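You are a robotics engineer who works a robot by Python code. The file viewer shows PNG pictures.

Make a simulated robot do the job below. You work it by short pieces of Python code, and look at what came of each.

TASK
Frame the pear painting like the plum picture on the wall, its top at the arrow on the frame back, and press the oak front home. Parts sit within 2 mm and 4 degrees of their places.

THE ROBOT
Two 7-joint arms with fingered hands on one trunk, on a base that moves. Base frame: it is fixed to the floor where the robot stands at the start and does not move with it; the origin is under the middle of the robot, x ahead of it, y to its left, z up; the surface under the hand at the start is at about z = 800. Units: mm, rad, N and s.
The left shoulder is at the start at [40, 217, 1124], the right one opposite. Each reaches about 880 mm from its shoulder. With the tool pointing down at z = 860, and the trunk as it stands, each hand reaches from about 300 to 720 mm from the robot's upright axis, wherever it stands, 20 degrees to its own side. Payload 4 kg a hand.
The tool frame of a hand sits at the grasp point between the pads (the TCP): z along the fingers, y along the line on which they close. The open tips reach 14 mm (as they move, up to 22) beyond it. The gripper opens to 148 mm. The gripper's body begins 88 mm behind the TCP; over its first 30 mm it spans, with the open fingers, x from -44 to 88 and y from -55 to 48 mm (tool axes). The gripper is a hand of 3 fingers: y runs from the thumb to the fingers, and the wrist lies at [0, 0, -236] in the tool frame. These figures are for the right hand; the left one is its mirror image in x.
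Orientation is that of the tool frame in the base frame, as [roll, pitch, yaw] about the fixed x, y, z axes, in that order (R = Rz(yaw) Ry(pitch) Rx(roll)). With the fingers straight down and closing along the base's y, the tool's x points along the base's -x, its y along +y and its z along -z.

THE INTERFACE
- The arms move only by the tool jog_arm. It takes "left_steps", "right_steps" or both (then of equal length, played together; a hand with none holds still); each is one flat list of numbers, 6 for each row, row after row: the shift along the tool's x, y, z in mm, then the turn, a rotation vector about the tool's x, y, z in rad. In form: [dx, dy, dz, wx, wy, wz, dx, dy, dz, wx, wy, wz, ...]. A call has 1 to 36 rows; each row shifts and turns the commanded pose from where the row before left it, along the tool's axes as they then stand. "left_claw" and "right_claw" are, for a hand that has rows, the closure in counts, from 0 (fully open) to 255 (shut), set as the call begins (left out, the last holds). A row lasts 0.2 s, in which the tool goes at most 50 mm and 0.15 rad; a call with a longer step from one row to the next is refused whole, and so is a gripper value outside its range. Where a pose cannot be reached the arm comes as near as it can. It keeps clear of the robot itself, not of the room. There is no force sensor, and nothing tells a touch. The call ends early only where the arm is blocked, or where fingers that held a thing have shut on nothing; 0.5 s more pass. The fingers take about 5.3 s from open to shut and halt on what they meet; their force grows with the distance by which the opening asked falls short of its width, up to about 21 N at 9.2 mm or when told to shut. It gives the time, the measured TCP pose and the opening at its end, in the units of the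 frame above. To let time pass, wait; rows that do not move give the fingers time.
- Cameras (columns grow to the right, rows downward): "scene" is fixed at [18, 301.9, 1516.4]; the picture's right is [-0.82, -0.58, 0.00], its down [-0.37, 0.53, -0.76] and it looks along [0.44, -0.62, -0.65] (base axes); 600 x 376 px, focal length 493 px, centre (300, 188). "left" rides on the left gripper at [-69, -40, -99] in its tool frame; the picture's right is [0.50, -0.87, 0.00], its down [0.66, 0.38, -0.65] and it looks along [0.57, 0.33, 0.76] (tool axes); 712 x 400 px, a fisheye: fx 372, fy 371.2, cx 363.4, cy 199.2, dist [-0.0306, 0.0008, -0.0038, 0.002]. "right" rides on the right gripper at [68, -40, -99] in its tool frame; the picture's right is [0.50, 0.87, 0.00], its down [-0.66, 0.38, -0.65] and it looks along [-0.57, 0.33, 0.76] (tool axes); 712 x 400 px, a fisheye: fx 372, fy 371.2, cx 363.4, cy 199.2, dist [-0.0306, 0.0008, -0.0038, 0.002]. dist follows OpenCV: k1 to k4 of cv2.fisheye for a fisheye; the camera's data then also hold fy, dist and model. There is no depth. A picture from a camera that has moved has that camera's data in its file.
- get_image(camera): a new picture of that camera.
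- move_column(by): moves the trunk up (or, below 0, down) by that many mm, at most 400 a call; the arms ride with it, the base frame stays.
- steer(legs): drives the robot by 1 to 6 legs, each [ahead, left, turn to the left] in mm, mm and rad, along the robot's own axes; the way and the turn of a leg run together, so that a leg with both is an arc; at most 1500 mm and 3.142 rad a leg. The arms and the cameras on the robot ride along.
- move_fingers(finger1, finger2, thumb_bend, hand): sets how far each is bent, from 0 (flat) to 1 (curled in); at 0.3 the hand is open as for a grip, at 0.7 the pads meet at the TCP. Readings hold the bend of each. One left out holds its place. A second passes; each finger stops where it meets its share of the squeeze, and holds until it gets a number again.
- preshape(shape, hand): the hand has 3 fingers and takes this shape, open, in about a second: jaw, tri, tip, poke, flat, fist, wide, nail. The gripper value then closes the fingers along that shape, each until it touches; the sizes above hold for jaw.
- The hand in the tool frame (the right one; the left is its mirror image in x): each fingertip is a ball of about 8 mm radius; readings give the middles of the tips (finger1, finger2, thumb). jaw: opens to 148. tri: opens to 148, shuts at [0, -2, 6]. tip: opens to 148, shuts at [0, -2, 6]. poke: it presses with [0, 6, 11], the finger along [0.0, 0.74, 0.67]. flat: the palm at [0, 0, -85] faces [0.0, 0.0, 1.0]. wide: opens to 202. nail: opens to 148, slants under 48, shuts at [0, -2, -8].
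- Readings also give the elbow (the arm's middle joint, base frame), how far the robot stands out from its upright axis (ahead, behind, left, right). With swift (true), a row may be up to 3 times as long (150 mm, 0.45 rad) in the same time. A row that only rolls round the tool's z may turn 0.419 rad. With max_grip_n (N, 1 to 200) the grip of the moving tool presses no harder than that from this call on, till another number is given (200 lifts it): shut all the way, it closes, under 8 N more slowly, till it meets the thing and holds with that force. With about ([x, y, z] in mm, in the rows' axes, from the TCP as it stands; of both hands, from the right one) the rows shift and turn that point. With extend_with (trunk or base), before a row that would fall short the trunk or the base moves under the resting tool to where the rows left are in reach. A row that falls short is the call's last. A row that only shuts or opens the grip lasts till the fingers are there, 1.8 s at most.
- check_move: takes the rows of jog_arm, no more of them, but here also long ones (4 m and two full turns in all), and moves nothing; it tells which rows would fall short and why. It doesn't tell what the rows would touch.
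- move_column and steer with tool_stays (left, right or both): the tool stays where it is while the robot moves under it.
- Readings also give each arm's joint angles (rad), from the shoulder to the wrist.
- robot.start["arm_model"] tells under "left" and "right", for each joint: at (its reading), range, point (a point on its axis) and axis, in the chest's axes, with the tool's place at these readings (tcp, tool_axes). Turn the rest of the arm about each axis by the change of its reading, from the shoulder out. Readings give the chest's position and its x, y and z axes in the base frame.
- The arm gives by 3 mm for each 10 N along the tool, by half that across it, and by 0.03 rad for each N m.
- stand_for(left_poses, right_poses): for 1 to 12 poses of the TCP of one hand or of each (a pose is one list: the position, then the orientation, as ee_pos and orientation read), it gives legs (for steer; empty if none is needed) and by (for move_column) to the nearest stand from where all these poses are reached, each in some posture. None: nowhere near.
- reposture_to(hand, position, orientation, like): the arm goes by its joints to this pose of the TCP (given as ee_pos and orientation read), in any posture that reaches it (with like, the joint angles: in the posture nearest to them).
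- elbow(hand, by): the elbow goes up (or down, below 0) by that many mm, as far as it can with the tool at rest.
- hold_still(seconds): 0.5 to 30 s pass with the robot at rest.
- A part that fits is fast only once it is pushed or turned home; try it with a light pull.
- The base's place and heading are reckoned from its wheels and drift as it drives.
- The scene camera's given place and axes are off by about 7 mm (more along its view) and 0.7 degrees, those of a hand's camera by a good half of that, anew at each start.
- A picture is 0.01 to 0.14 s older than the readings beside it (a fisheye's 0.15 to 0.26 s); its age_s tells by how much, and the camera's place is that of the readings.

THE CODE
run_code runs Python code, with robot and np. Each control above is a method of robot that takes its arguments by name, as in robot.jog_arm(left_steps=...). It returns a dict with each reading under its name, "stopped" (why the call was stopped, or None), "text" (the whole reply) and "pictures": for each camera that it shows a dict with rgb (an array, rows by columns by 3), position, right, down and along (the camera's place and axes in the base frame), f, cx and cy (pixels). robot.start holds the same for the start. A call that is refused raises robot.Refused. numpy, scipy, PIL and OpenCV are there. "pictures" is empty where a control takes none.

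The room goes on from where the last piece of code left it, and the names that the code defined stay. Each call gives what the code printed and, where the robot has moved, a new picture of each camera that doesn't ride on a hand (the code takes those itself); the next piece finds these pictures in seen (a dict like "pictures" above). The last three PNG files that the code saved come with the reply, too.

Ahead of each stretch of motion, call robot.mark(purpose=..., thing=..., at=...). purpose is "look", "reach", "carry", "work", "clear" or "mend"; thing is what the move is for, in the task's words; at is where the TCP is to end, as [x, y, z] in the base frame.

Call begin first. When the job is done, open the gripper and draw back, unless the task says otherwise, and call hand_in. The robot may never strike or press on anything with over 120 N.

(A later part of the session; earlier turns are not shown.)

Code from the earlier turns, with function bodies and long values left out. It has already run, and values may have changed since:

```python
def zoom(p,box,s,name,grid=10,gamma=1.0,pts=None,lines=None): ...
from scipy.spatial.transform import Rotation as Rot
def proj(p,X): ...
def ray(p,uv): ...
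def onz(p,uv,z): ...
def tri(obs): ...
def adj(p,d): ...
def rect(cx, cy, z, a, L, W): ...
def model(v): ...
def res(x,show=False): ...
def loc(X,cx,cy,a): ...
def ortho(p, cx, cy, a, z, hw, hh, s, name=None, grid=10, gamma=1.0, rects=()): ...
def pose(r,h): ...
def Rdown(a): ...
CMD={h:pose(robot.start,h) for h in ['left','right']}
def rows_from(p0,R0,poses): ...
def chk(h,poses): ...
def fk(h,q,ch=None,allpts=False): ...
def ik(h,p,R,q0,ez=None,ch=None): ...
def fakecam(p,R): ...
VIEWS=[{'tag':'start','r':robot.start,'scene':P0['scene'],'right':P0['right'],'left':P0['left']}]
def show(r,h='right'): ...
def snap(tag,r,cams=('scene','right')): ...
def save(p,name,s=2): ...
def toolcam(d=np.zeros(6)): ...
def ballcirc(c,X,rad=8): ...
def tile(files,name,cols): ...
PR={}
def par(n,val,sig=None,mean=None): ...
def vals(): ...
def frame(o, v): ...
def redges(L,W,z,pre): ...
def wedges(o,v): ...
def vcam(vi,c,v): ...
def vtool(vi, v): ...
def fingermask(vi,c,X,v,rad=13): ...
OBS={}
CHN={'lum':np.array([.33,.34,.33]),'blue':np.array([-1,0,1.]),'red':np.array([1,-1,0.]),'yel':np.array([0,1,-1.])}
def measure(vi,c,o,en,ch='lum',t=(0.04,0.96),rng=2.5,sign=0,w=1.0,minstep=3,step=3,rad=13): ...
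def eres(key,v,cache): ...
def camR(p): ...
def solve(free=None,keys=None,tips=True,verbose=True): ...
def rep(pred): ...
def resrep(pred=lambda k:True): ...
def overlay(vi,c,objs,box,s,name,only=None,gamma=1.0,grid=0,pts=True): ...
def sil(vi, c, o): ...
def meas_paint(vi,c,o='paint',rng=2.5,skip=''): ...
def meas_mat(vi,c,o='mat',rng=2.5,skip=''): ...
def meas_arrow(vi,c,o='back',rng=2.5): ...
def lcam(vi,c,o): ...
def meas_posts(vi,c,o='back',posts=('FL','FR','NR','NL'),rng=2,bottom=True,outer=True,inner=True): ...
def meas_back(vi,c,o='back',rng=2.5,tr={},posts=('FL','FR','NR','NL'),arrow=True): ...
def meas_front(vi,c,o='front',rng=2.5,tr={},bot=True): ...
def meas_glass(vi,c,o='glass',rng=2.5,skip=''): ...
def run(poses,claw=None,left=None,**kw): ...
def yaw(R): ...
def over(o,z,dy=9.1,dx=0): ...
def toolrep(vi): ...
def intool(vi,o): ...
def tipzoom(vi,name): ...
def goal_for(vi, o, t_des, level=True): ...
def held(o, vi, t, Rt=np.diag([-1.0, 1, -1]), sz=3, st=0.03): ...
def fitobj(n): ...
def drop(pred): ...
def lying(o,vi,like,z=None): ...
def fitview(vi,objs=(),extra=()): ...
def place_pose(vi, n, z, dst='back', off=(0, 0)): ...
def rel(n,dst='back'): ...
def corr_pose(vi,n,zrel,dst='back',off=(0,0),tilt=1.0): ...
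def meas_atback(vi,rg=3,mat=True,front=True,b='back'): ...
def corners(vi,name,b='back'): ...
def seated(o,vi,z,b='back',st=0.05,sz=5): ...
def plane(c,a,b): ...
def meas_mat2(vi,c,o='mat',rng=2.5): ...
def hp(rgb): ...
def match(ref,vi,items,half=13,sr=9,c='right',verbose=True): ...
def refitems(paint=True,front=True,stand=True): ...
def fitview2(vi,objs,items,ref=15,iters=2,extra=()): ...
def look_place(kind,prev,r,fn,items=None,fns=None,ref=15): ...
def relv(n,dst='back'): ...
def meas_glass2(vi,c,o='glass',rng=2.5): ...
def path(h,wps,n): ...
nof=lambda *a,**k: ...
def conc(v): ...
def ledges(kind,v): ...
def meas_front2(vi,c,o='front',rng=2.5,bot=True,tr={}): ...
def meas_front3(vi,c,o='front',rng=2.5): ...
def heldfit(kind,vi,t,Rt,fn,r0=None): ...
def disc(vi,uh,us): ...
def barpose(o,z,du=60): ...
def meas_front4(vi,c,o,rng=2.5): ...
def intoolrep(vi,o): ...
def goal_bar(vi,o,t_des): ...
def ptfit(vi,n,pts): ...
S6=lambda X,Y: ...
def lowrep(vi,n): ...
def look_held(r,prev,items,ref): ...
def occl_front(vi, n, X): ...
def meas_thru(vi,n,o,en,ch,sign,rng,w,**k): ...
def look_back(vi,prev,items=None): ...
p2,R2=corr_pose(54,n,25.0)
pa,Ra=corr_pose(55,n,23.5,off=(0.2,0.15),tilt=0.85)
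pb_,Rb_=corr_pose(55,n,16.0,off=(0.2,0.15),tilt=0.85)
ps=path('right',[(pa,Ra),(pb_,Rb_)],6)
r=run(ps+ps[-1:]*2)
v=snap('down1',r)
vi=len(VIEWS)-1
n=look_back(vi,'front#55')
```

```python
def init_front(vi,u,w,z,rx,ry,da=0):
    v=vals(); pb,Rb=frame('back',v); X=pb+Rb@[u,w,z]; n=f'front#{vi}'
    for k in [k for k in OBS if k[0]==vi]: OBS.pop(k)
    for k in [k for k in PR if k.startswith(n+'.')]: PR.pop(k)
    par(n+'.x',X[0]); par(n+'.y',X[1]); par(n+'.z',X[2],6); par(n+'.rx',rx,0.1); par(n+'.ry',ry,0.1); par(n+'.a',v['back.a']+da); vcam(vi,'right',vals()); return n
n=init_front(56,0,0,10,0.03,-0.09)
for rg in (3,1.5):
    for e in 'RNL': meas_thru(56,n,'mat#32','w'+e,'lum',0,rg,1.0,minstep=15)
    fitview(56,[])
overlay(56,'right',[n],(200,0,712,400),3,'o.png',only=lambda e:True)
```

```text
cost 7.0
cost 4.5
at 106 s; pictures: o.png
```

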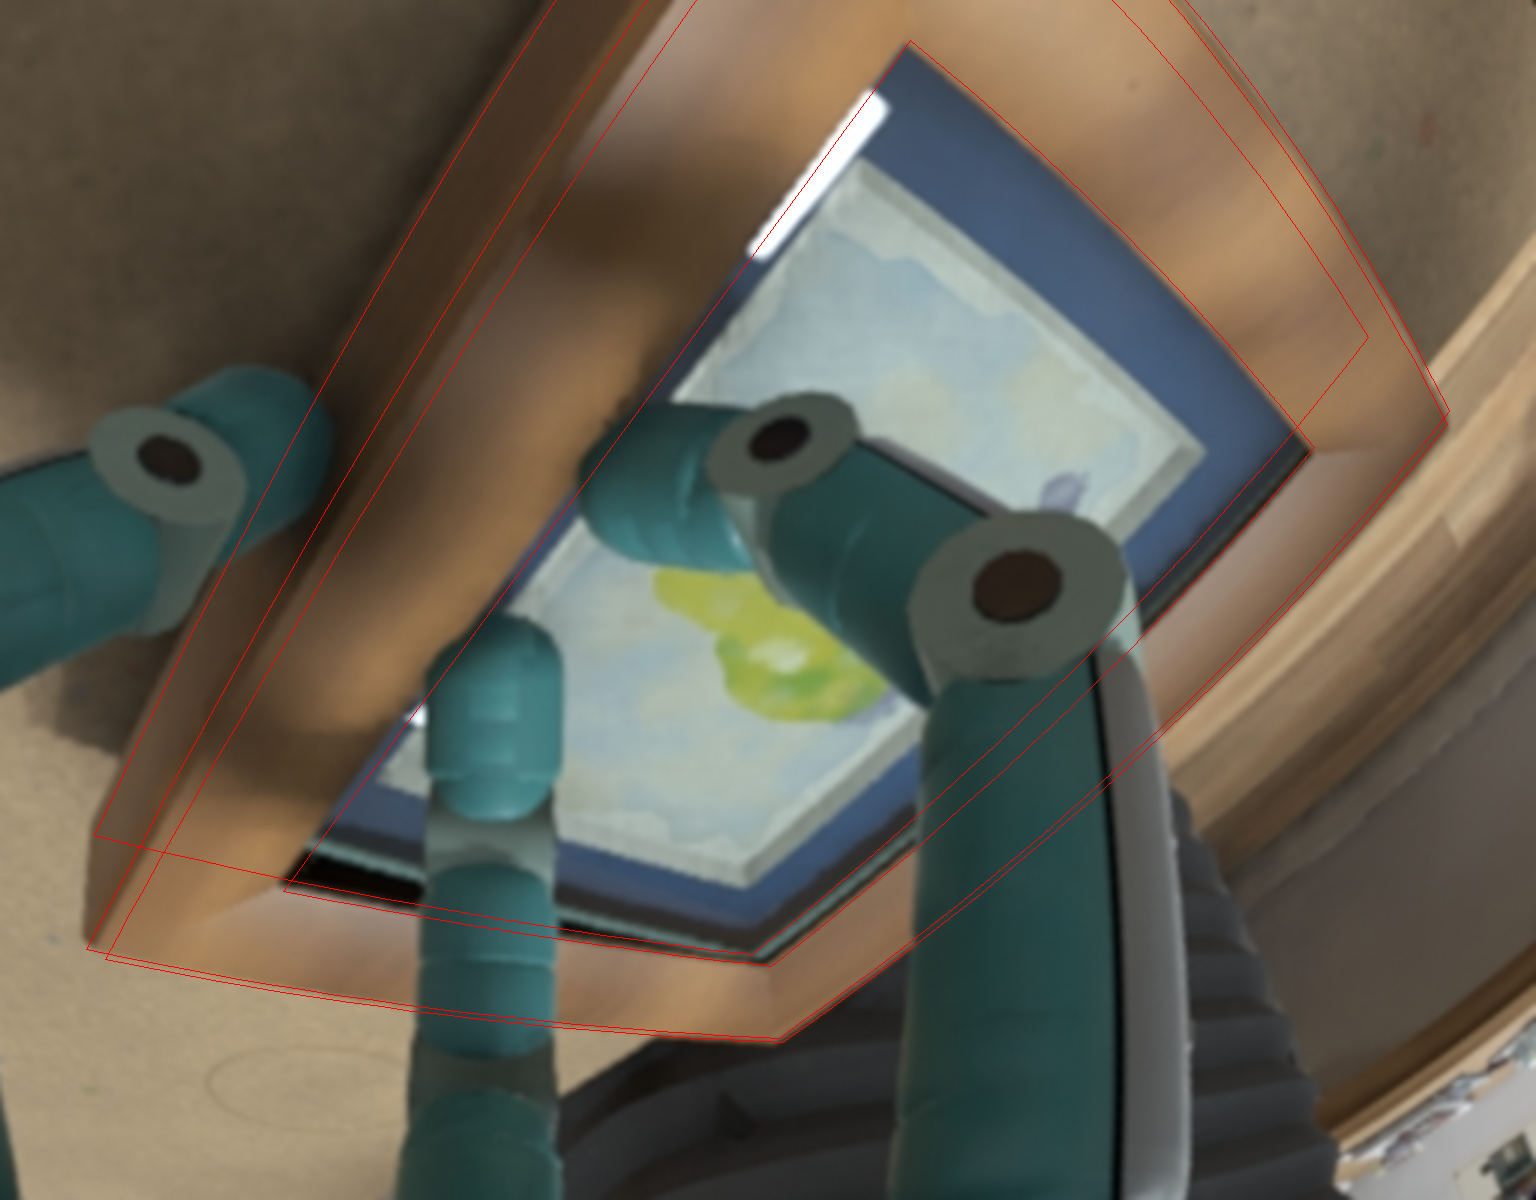

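```python
def fit_front_at(vi,n,fn=meas_front4,edges='RNL',rngs=(4,2,1.5)):
    for rg in rngs:
        fn(vi,'right',n,rng=rg); fitobj(n)
    for rg in (3,1.5):
        for e in edges: meas_thru(vi,n,'mat#32','w'+e,'lum',0,rg,1.0,minstep=15)
        fitview(vi,[n])
    rel(n)
    meas_front4(vi,'scene',n); fitview(vi,[n])
    resrep(lambda k:k[0]==vi); rel(n); lowrep(vi,n); toolrep(vi)
fit_front_at(56,n)
overlay(56,'right',['mat#32',n],(200,0,712,400),3,'o.png')
overlay(56,'scene',[n],(300,140,460,280),7,'s.png',only=lambda e:True)
```

```text
cost 6.2
cost 4.8
cost 3.7
cost 10.7
cost 8.2
front#56 rel back [0.57 0.65 9.9 ] z 808.22 [ 22.02 -81.4   -1.4 ] post top 22.04 board 13.5
cost 10.6
(56, 'right', 'mat#32') wR:-0.08/0.05(46) wN:0.11/0.47(10) wL:-0.19/0.11(9)
(56, 'right', 'front#56') wF:-0.03/0.35(36) wR:0.10/0.05(56) wN:0.27/0.35(18) wL:0.03/0.11(18) tR:-0.04/0.27(39) uN:-1.08/0.08(2) uL:-0.06/0.15(34)
(56, 'scene', 'front#56') wF:0.08/0.15(5) wR:-0.27/0.16(14) wN:-0.05/0.09(17) wL:0.11/0.10(15)
front#56 rel back [0.69 0.68 9.86] z 808.19 [ 21.57 -81.13  -1.79] post top 22.04 board 13.5
corner heights FL FR NR NL [18.51 14.18  1.22  5.54]
tips in front frame [[48.4, -16.1, 25.7], [47.5, 15.9, 24.7], [86.1, 1.1, 17.9]]
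56 fit -cmd [ 0.05 -1.14  0.03] [ 0.2  -3.01  2.43]
56 read -cmd [ 0.63 -0.46  0.45] [-0.83  0.37  2.48]
56 cam -cmd [-1.35 -0.73  0.11] [-1.01 -0.4   3.26]
at 106 s; pictures: o.png, s.png
```

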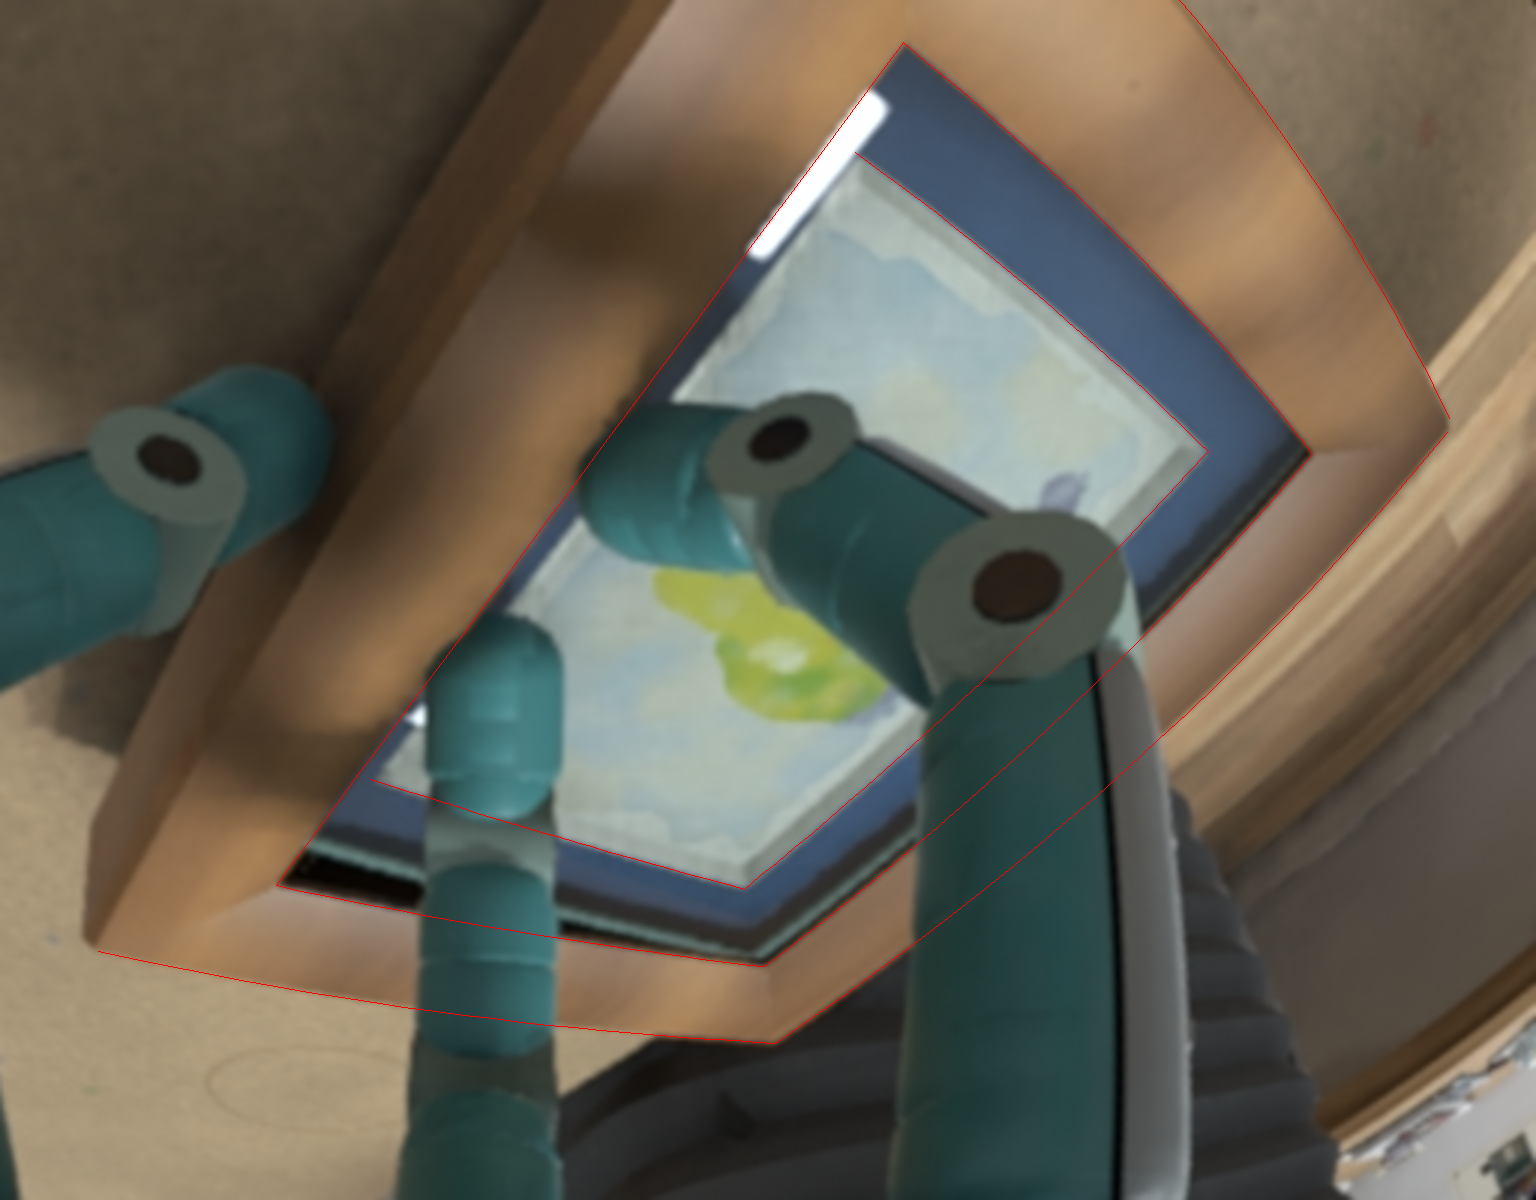

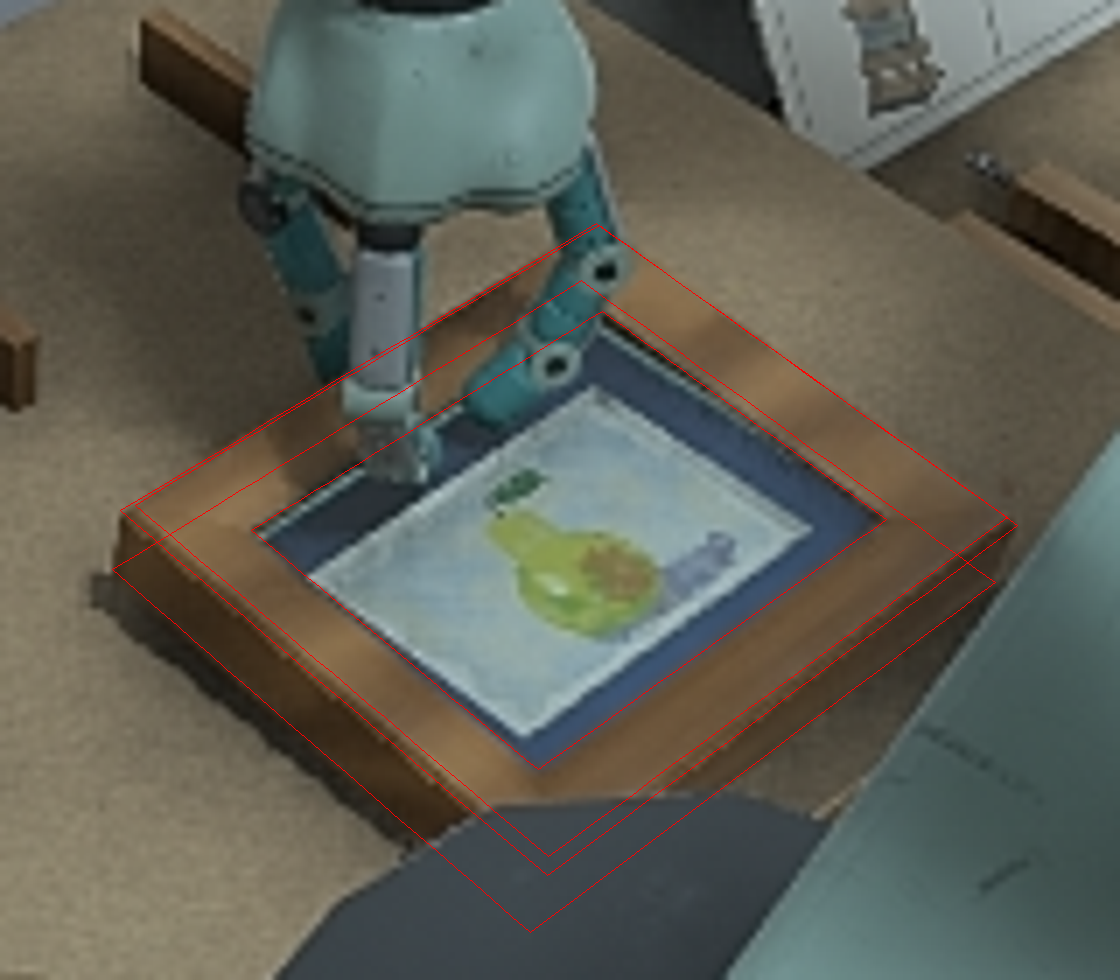

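```python
V=vals(); pb,Rb=frame('back',V); pc,Rc=CMD['right']
p3=pc+Rb@[0.2,-0.3,-6.5]
ps=path('right',[(p3,Rc)],3)
r=run(ps)
robot.mark(purpose='clear',thing='oak front',at=[float(x) for x in p3+[0,0,25]])
r=run(ps[-1:]*3,claw=192)
v=snap('released',r); vi=len(VIEWS)-1
n=init_front(vi,0.5,0.5,4.5,0.0,-0.01)
overlay(vi,'right',[n],(200,0,712,400),3,'o.png',only=lambda e:True)
zoom(v['scene'],(300,140,460,280),7,'s.png',grid=0)
```

```text
t 107.6 stopped None
   ee_pos [366.5, -374.1, 835.5]
   orientation [3.075, -0.018, -1.78]
   finger_gap 33.9
   bend [0.64, 0.65, 0.6]
   fingertips [[17.5, 13.0, 3.7], [-15.7, 13.3, 4.5], [-0.8, -25.8, 6.2]]
   joint angles [1.534, 1.278, -1.707, 2.115, -2.176, 1.782, 0.496]
   elbow [173.7, -556.6, 1114.9]
   chest [4.0, -1.4, 1121.9] [-1.8, 1.8, -0.003]
   cmd [ 365.71 -373.57  834.35] text: 
t 109.6 stopped None
   ee_pos [365.8, -374.6, 838.1]
   orientation [3.072, -0.011, -1.781]
   finger_gap 50.7
   bend [0.56, 0.56, 0.56]
   fingertips [[29.0, 15.7, 6.0], [-30.0, 16.7, 6.1], [-0.5, -33.9, 5.6]]
   joint angles [1.536, 1.279, -1.703, 2.112, -2.169, 1.784, 0.487]
   elbow [172.8, -558.7, 1116.9]
   chest [3.2, -0.1, 1122.8] [-1.8, 1.8, -0.003]
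   cmd [ 365.71 -373.57  834.35] text:
at 110 s; pictures: scene, o.png, s.png
```

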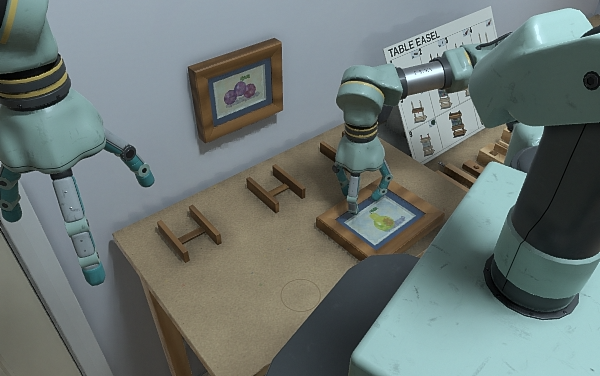

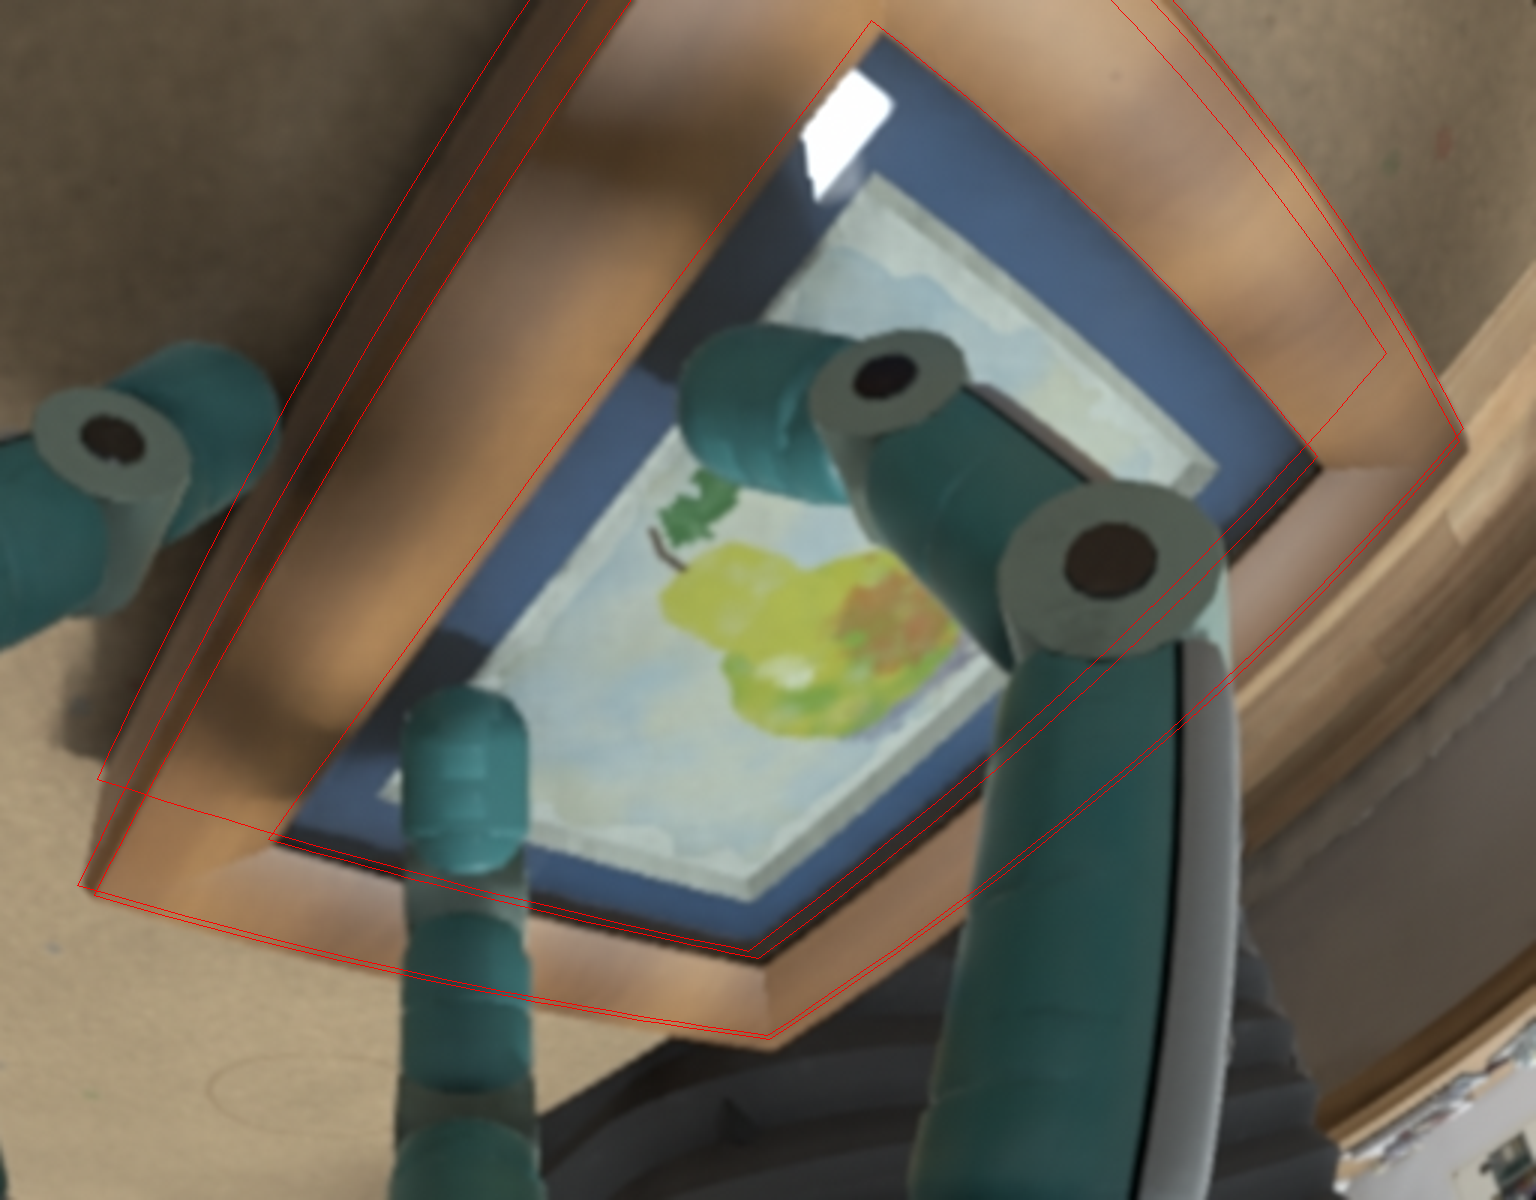

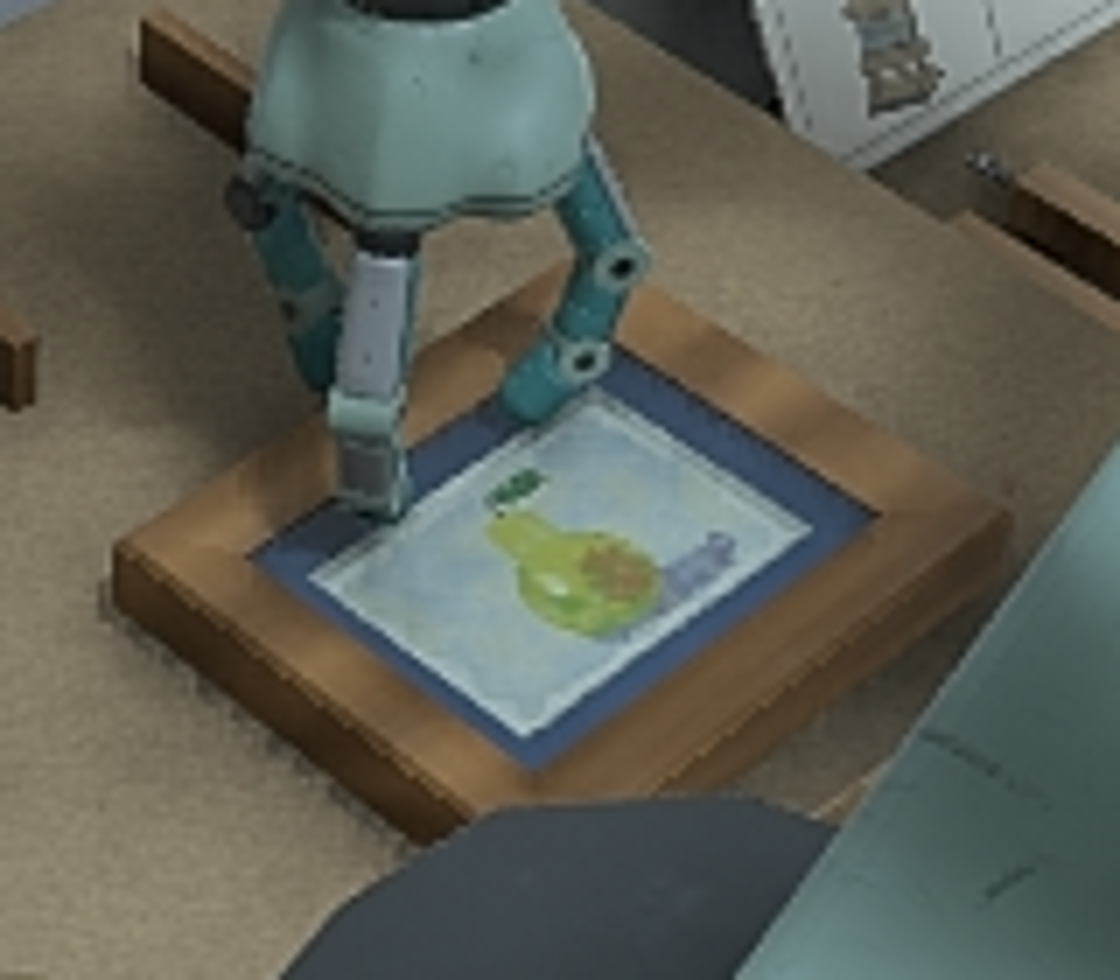

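```python
for i in range(6): PR[f'v{vi}right.{i}'][2]*=2
for rg in (4,2):
    for e in 'FRNL': meas_thru(vi,n,'mat#32','w'+e,'lum',0,rg,1.0,minstep=15)
    fitview(vi,[])
fit_front_at(vi,n,edges='FRNL',rngs=(5,2,1.5))
V=vals(); p,R=vtool(vi,V); print('tip z_rel',(p+np.array(r['right_fingertips'])@R.T)[:,2]-V['zt'])
overlay(vi,'right',['mat#32',n],(200,0,712,400),3,'o.png')
for i in (15,32,49,53,54,55,56,57): print(i,{k:VIEWS[i]['r'][k] for k in VIEWS[i]['r'] if 'chest' in k and 'pos' in k or k.startswith('base')})
```

```text
cost 18.1
cost 6.7
cost 0.4
cost 1.7
cost 2.0
cost 14.6
cost 8.6
front#57 rel back [-15.65   0.07   5.11] z 803.43 [ 0.75  3.68 -0.07] post top 22.04 board 13.5
cost 21.8
(57, 'right', 'mat#32') wR:-0.04/0.15(41) wN:-0.12/0.10(3) wL:-0.02/0.16(19)
(57, 'right', 'front#57') wR:-0.03/0.11(52) wL:0.20/0.07(23) wN:-0.16/0.42(2) wF:0.05/0.21(4) tR:0.71/0.49(41) uL:-0.06/0.23(38)
(57, 'scene', 'front#57') wF:-0.15/1.54(5) wR:-0.15/0.13(13) wL:0.17/0.17(14)
front#57 rel back [-16.98   0.23   4.29] z 802.61 [8.59 8.85 1.95] post top 22.04 board 13.5
corner heights FL FR NR NL [4.44 2.72 4.13 5.85]
tips in front frame [[55.7, -29.1, 30.9], [54.3, 29.9, 29.4], [105.1, 0.7, 27.3]]
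57 fit -cmd [-4.78  0.04  2.79] [4.47 8.02 5.64]
57 read -cmd [ 0.09 -1.03  3.75] [8.6  1.42 1.44]
57 cam -cmd [-0.35 -0.32  4.11] [6.09 2.03 3.76]
tip z_rel [34.48 33.49 30.67]
15 {'chest position': [2.9, -2.5, 1124.3]}
32 {'chest position': [4.8, -1.0, 1124.8]}
49 {'chest position': [6.0, -0.6, 1122.7]}
53 {'chest position': [6.1, -0.6, 1122.7]}
54 {'chest position': [4.2, -1.9, 1121.9]}
55 {'chest position': [4.2, -1.9, 1121.9]}
56 {'chest position': [4.3, -1.9, 1121.9]}
57 {'chest position': [3.2, -0.1, 1122.8]}
at 110 s; pictures: o.png
```

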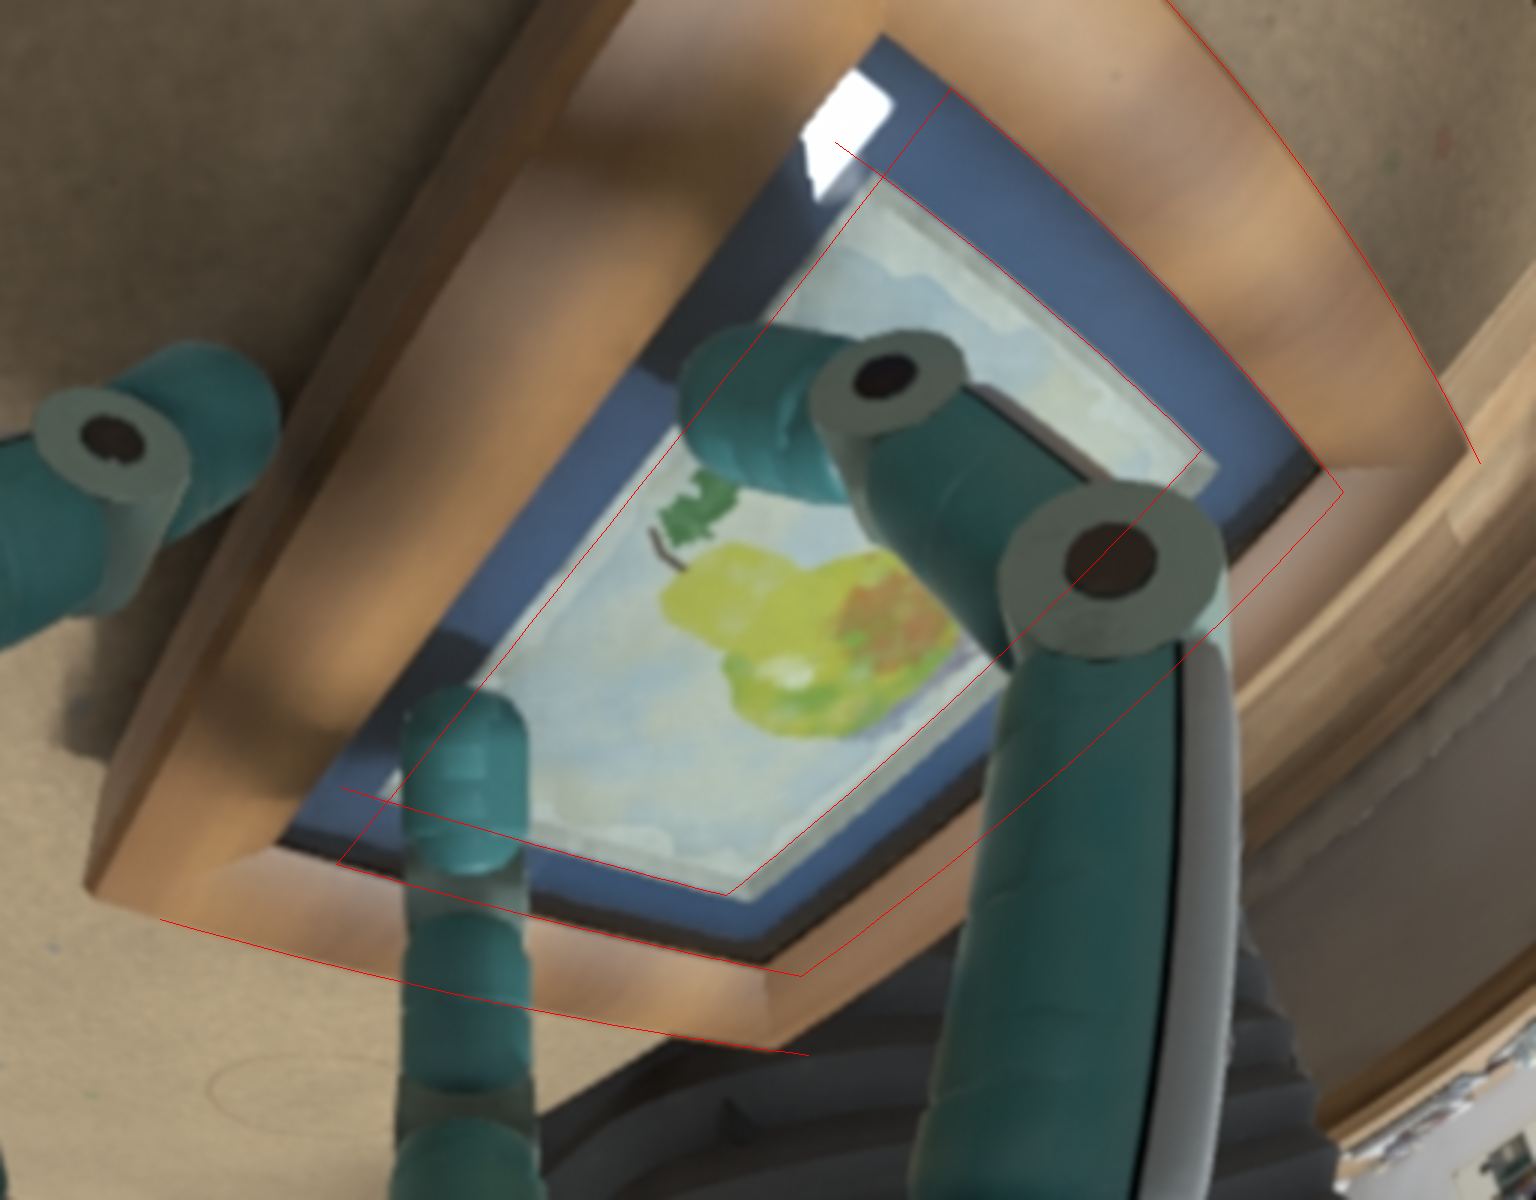

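```python
print(PR['v57right.0'], CHN)
for i in range(6): PR[f'v57right.{i}'][0]=0.0
n=init_front(57,0,0.5,5.5,0.0,0.0)
print({e:OBS[(55,'right','mat#32','w'+e)][0][:,4].mean() for e in 'RNL'})
def meas_mat(vi,n,rg,edges='FRNL'):
    for e in edges: meas_thru(vi,n,'mat#32','w'+e,'lum',1,rg,1.0,minstep=15)
overlay(57,'right',['mat#32',n],(200,0,712,400),3,'o.png',only=lambda e:e[0]=='w')
```

```text
[3.2402128093873017, 0.0, 1.2] {'lum': array([0.33, 0.34, 0.33]), 'blue': array([-1.,  0.,  1.]), 'red': array([ 1., -1.,  0.]), 'yel': array([ 0.,  1., -1.])}
{'R': np.float64(0.2922331890196031), 'N': np.float64(0.2851713357286591), 'L': np.float64(0.3122014793059524)}
at 110 s; pictures: o.png
```

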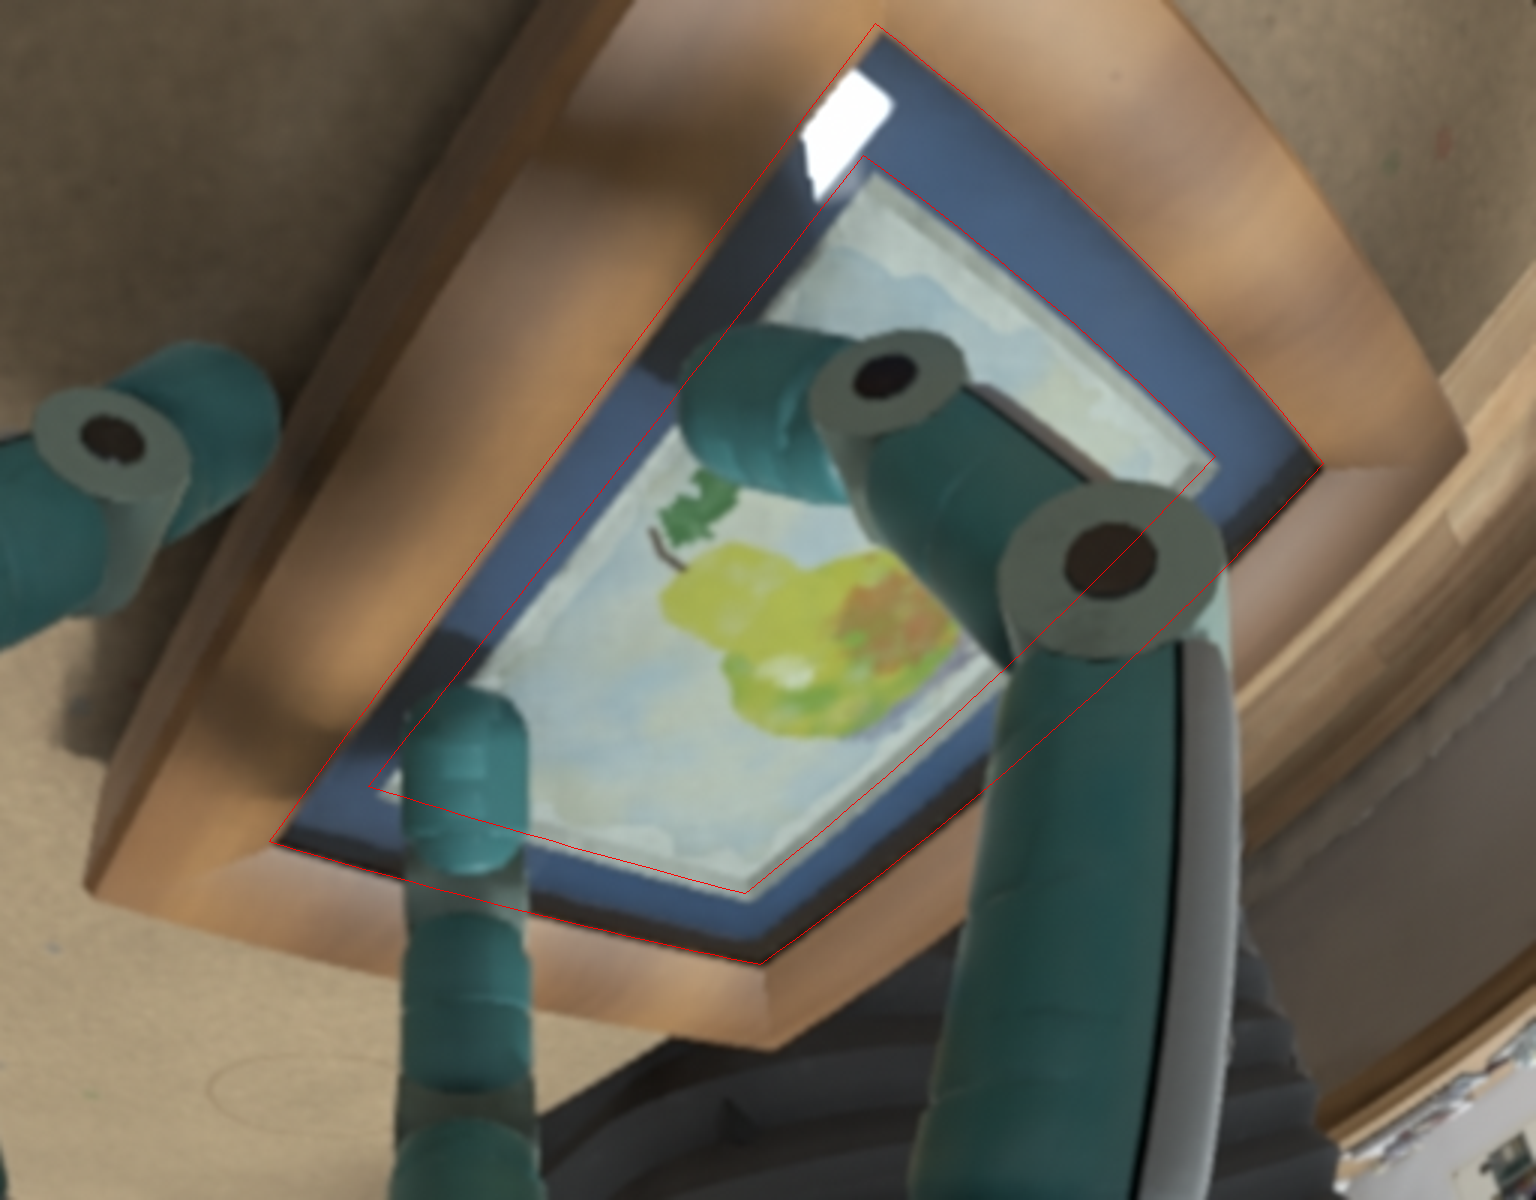

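```python
def fit_front_at(vi,n,fn=meas_front4,edges='FRNL',rngs=(4,2,1.5),mr=(7,3,1.5)):
    for rg in mr:
        meas_mat(vi,n,rg,edges); fitview(vi,[])
    for rg in rngs:
        fn(vi,'right',n,rng=rg); fitobj(n)
    rel(n)
    meas_front4(vi,'scene',n); fitview(vi,[n])
    resrep(lambda k:k[0]==vi); rel(n); lowrep(vi,n); toolrep(vi)
fit_front_at(57,n)
V=vals(); p,R=vtool(57,V); print('tip z_rel',(p+np.array(r['right_fingertips'])@R.T)[:,2]-V['zt'], VIEWS[57]['right']['age_s'])
overlay(57,'right',['mat#32',n],(200,0,712,400),3,'o.png')
```

```text
cost 62.3
cost 4.3
cost 2.9
cost 9.9
cost 4.7
cost 1.4
front#57 rel back [1.22 0.15 5.05] z 803.38 [ 0.08  0.91 -2.18] post top 22.04 board 13.5
cost 8.3
(57, 'right', 'mat#32') wF:0.00/0.25(23) wR:-0.07/0.05(45) wN:-0.04/0.26(5) wL:-0.13/0.10(18)
(57, 'right', 'front#57') wF:0.04/0.19(59) wR:0.07/0.06(60) wN:0.14/0.12(11) wL:0.01/0.15(23) tR:0.11/0.29(39) uN:-0.13/0.77(6) uL:0.16/0.23(37)
(57, 'scene', 'front#57') wF:-0.17/0.15(6) wR:-0.30/0.21(14) wN:0.02/0.08(18) wL:0.06/0.04(15)
front#57 rel back [0.67 0.32 4.39] z 802.72 [ 5.07  4.49 -3.49] post top 22.04 board 13.5
corner heights FL FR NR NL [4.54 3.53 4.25 5.26]
tips in front frame [[44.5, -29.1, 30.1], [42.9, 29.9, 29.1], [93.7, 0.8, 26.7]]
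57 fit -cmd [ 1.16 -1.43  2.64] [8.25 2.02 2.93]
57 read -cmd [ 0.09 -1.03  3.75] [8.6  1.42 1.44]
57 cam -cmd [-0.35 -0.32  4.11] [6.09 2.03 3.76]
tip z_rel [34.11 33.4  30.7 ] 0.225
at 110 s; pictures: o.png
```

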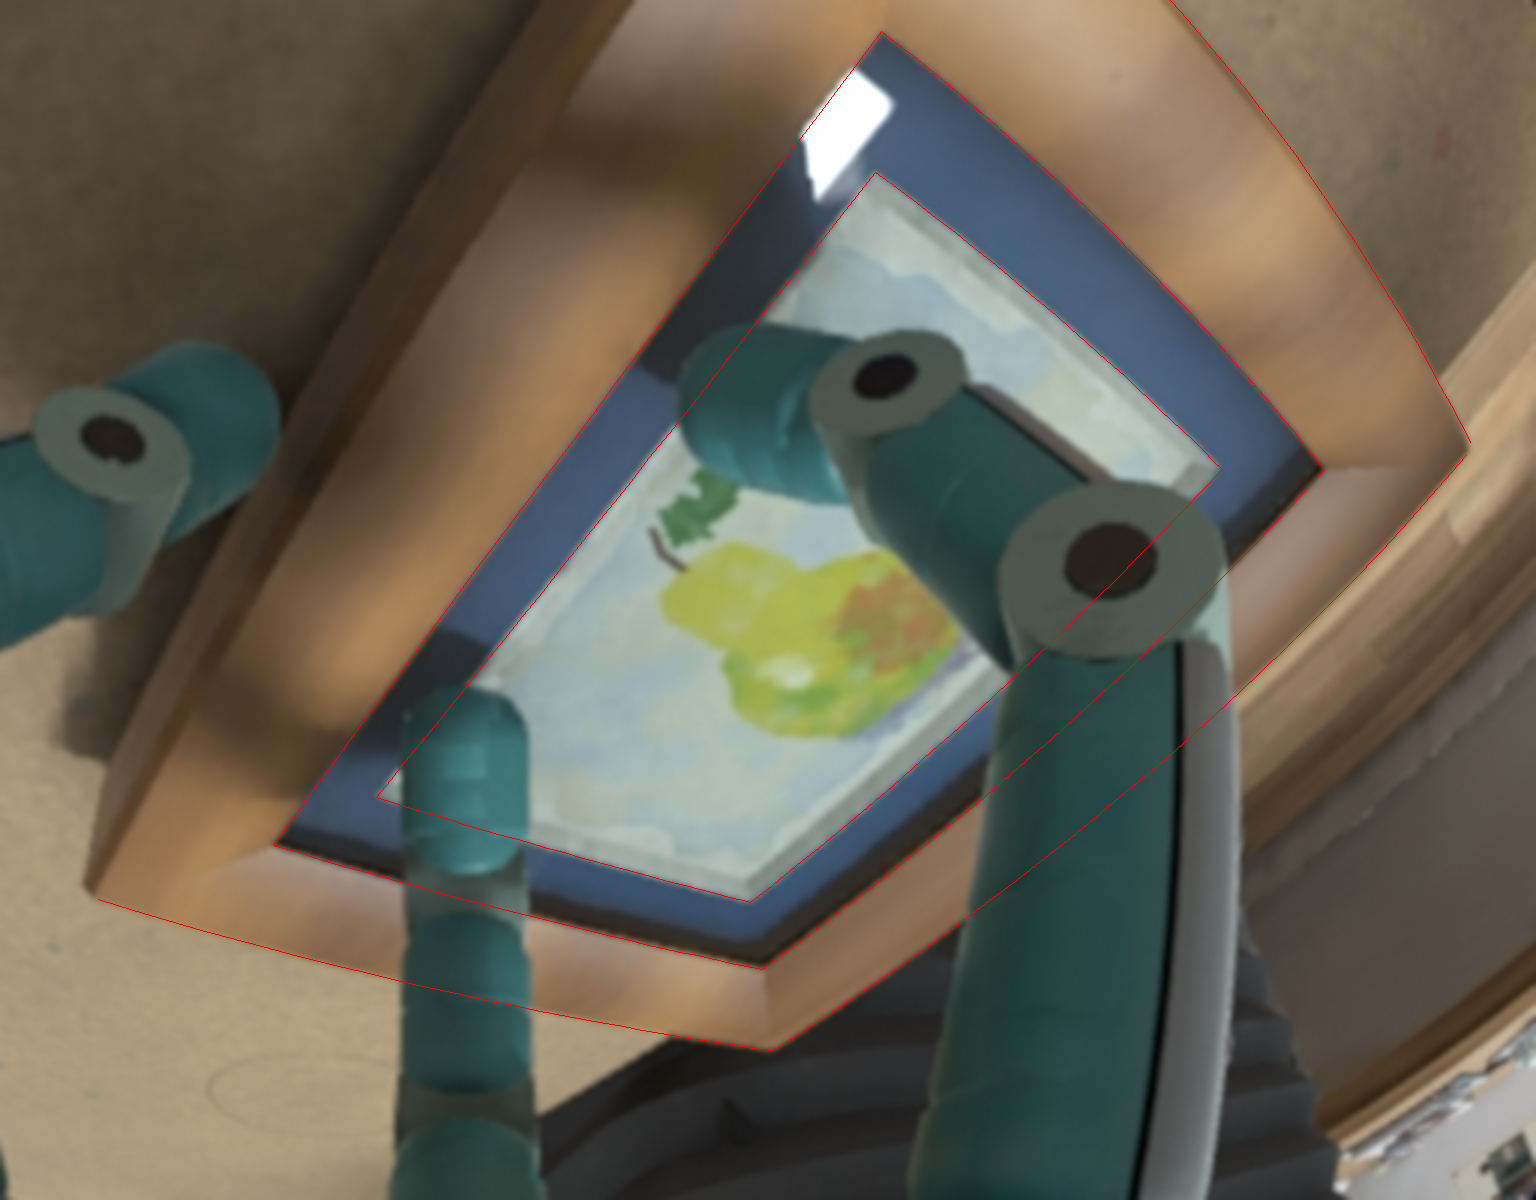

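```python
V=vals(); pb,Rb=frame('back',V); zt=V['zt']; pc,Rc=CMD['right']
Rp=Rdown(V['back.a']+np.pi/3)
def presspose(z,u=0.5,w=9.8): 
    X=pb+Rb@[u,w,0]; return np.array([X[0],X[1],zt+z])
ps=path('right',[(pc+[0,0,22],Rc),(pc+Rb@[-10,1,30],Rc),(presspose(58),Rp)],15)
chk('right',ps)
print(max(np.linalg.norm(Rot.from_matrix(a[1].T@b[1]).as_rotvec()) for a,b in zip(ps[:-1],ps[1:])))
robot.mark(purpose='reach',thing='oak front',at=[float(x) for x in presspose(48)])
r=run(ps+ps[-1:]*3,claw=68,max_grip_n=200)
v=snap('prepress',r); vi=len(VIEWS)-1
n=init_front(vi,0.8,0.3,5,0.0,0.0)
overlay(vi,'right',['mat#32',n],(0,0,712,400),2,'o.png',only=lambda e:e[0] in 'wu')
zoom(v['scene'],(300,140,460,280),7,'s.png',grid=0)
```

```text
every row is in reach
right fingertips at the last pose, as now bent (base frame): [[278.0, -364.0, 849.0], [317.0, -319.0, 849.0], [334.0, -375.0, 849.0]]
0.10192648703414466
t 113.3 stopped None
   ee_pos [309.8, -351.5, 855.8]
   orientation [3.141, -0.003, -2.305]
   finger_gap 147.8
   bend [0.3, 0.3, 0.3]
   fingertips [[71.3, 40.8, 6.4], [-70.6, 41.3, 5.6], [-0.8, -82.4, 6.3]]
   joint angles [1.489, 1.391, -1.607, 2.403, -2.239, 1.817, 1.178]
   elbow [137.6, -570.8, 1116.7]
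   chest [3.7, -0.5, 1122.8] [-1.8, 1.8, -0.003]
   cmd [ 309.77 -352.56  856.33] text:
at 113 s; pictures: scene, o.png, s.png
```

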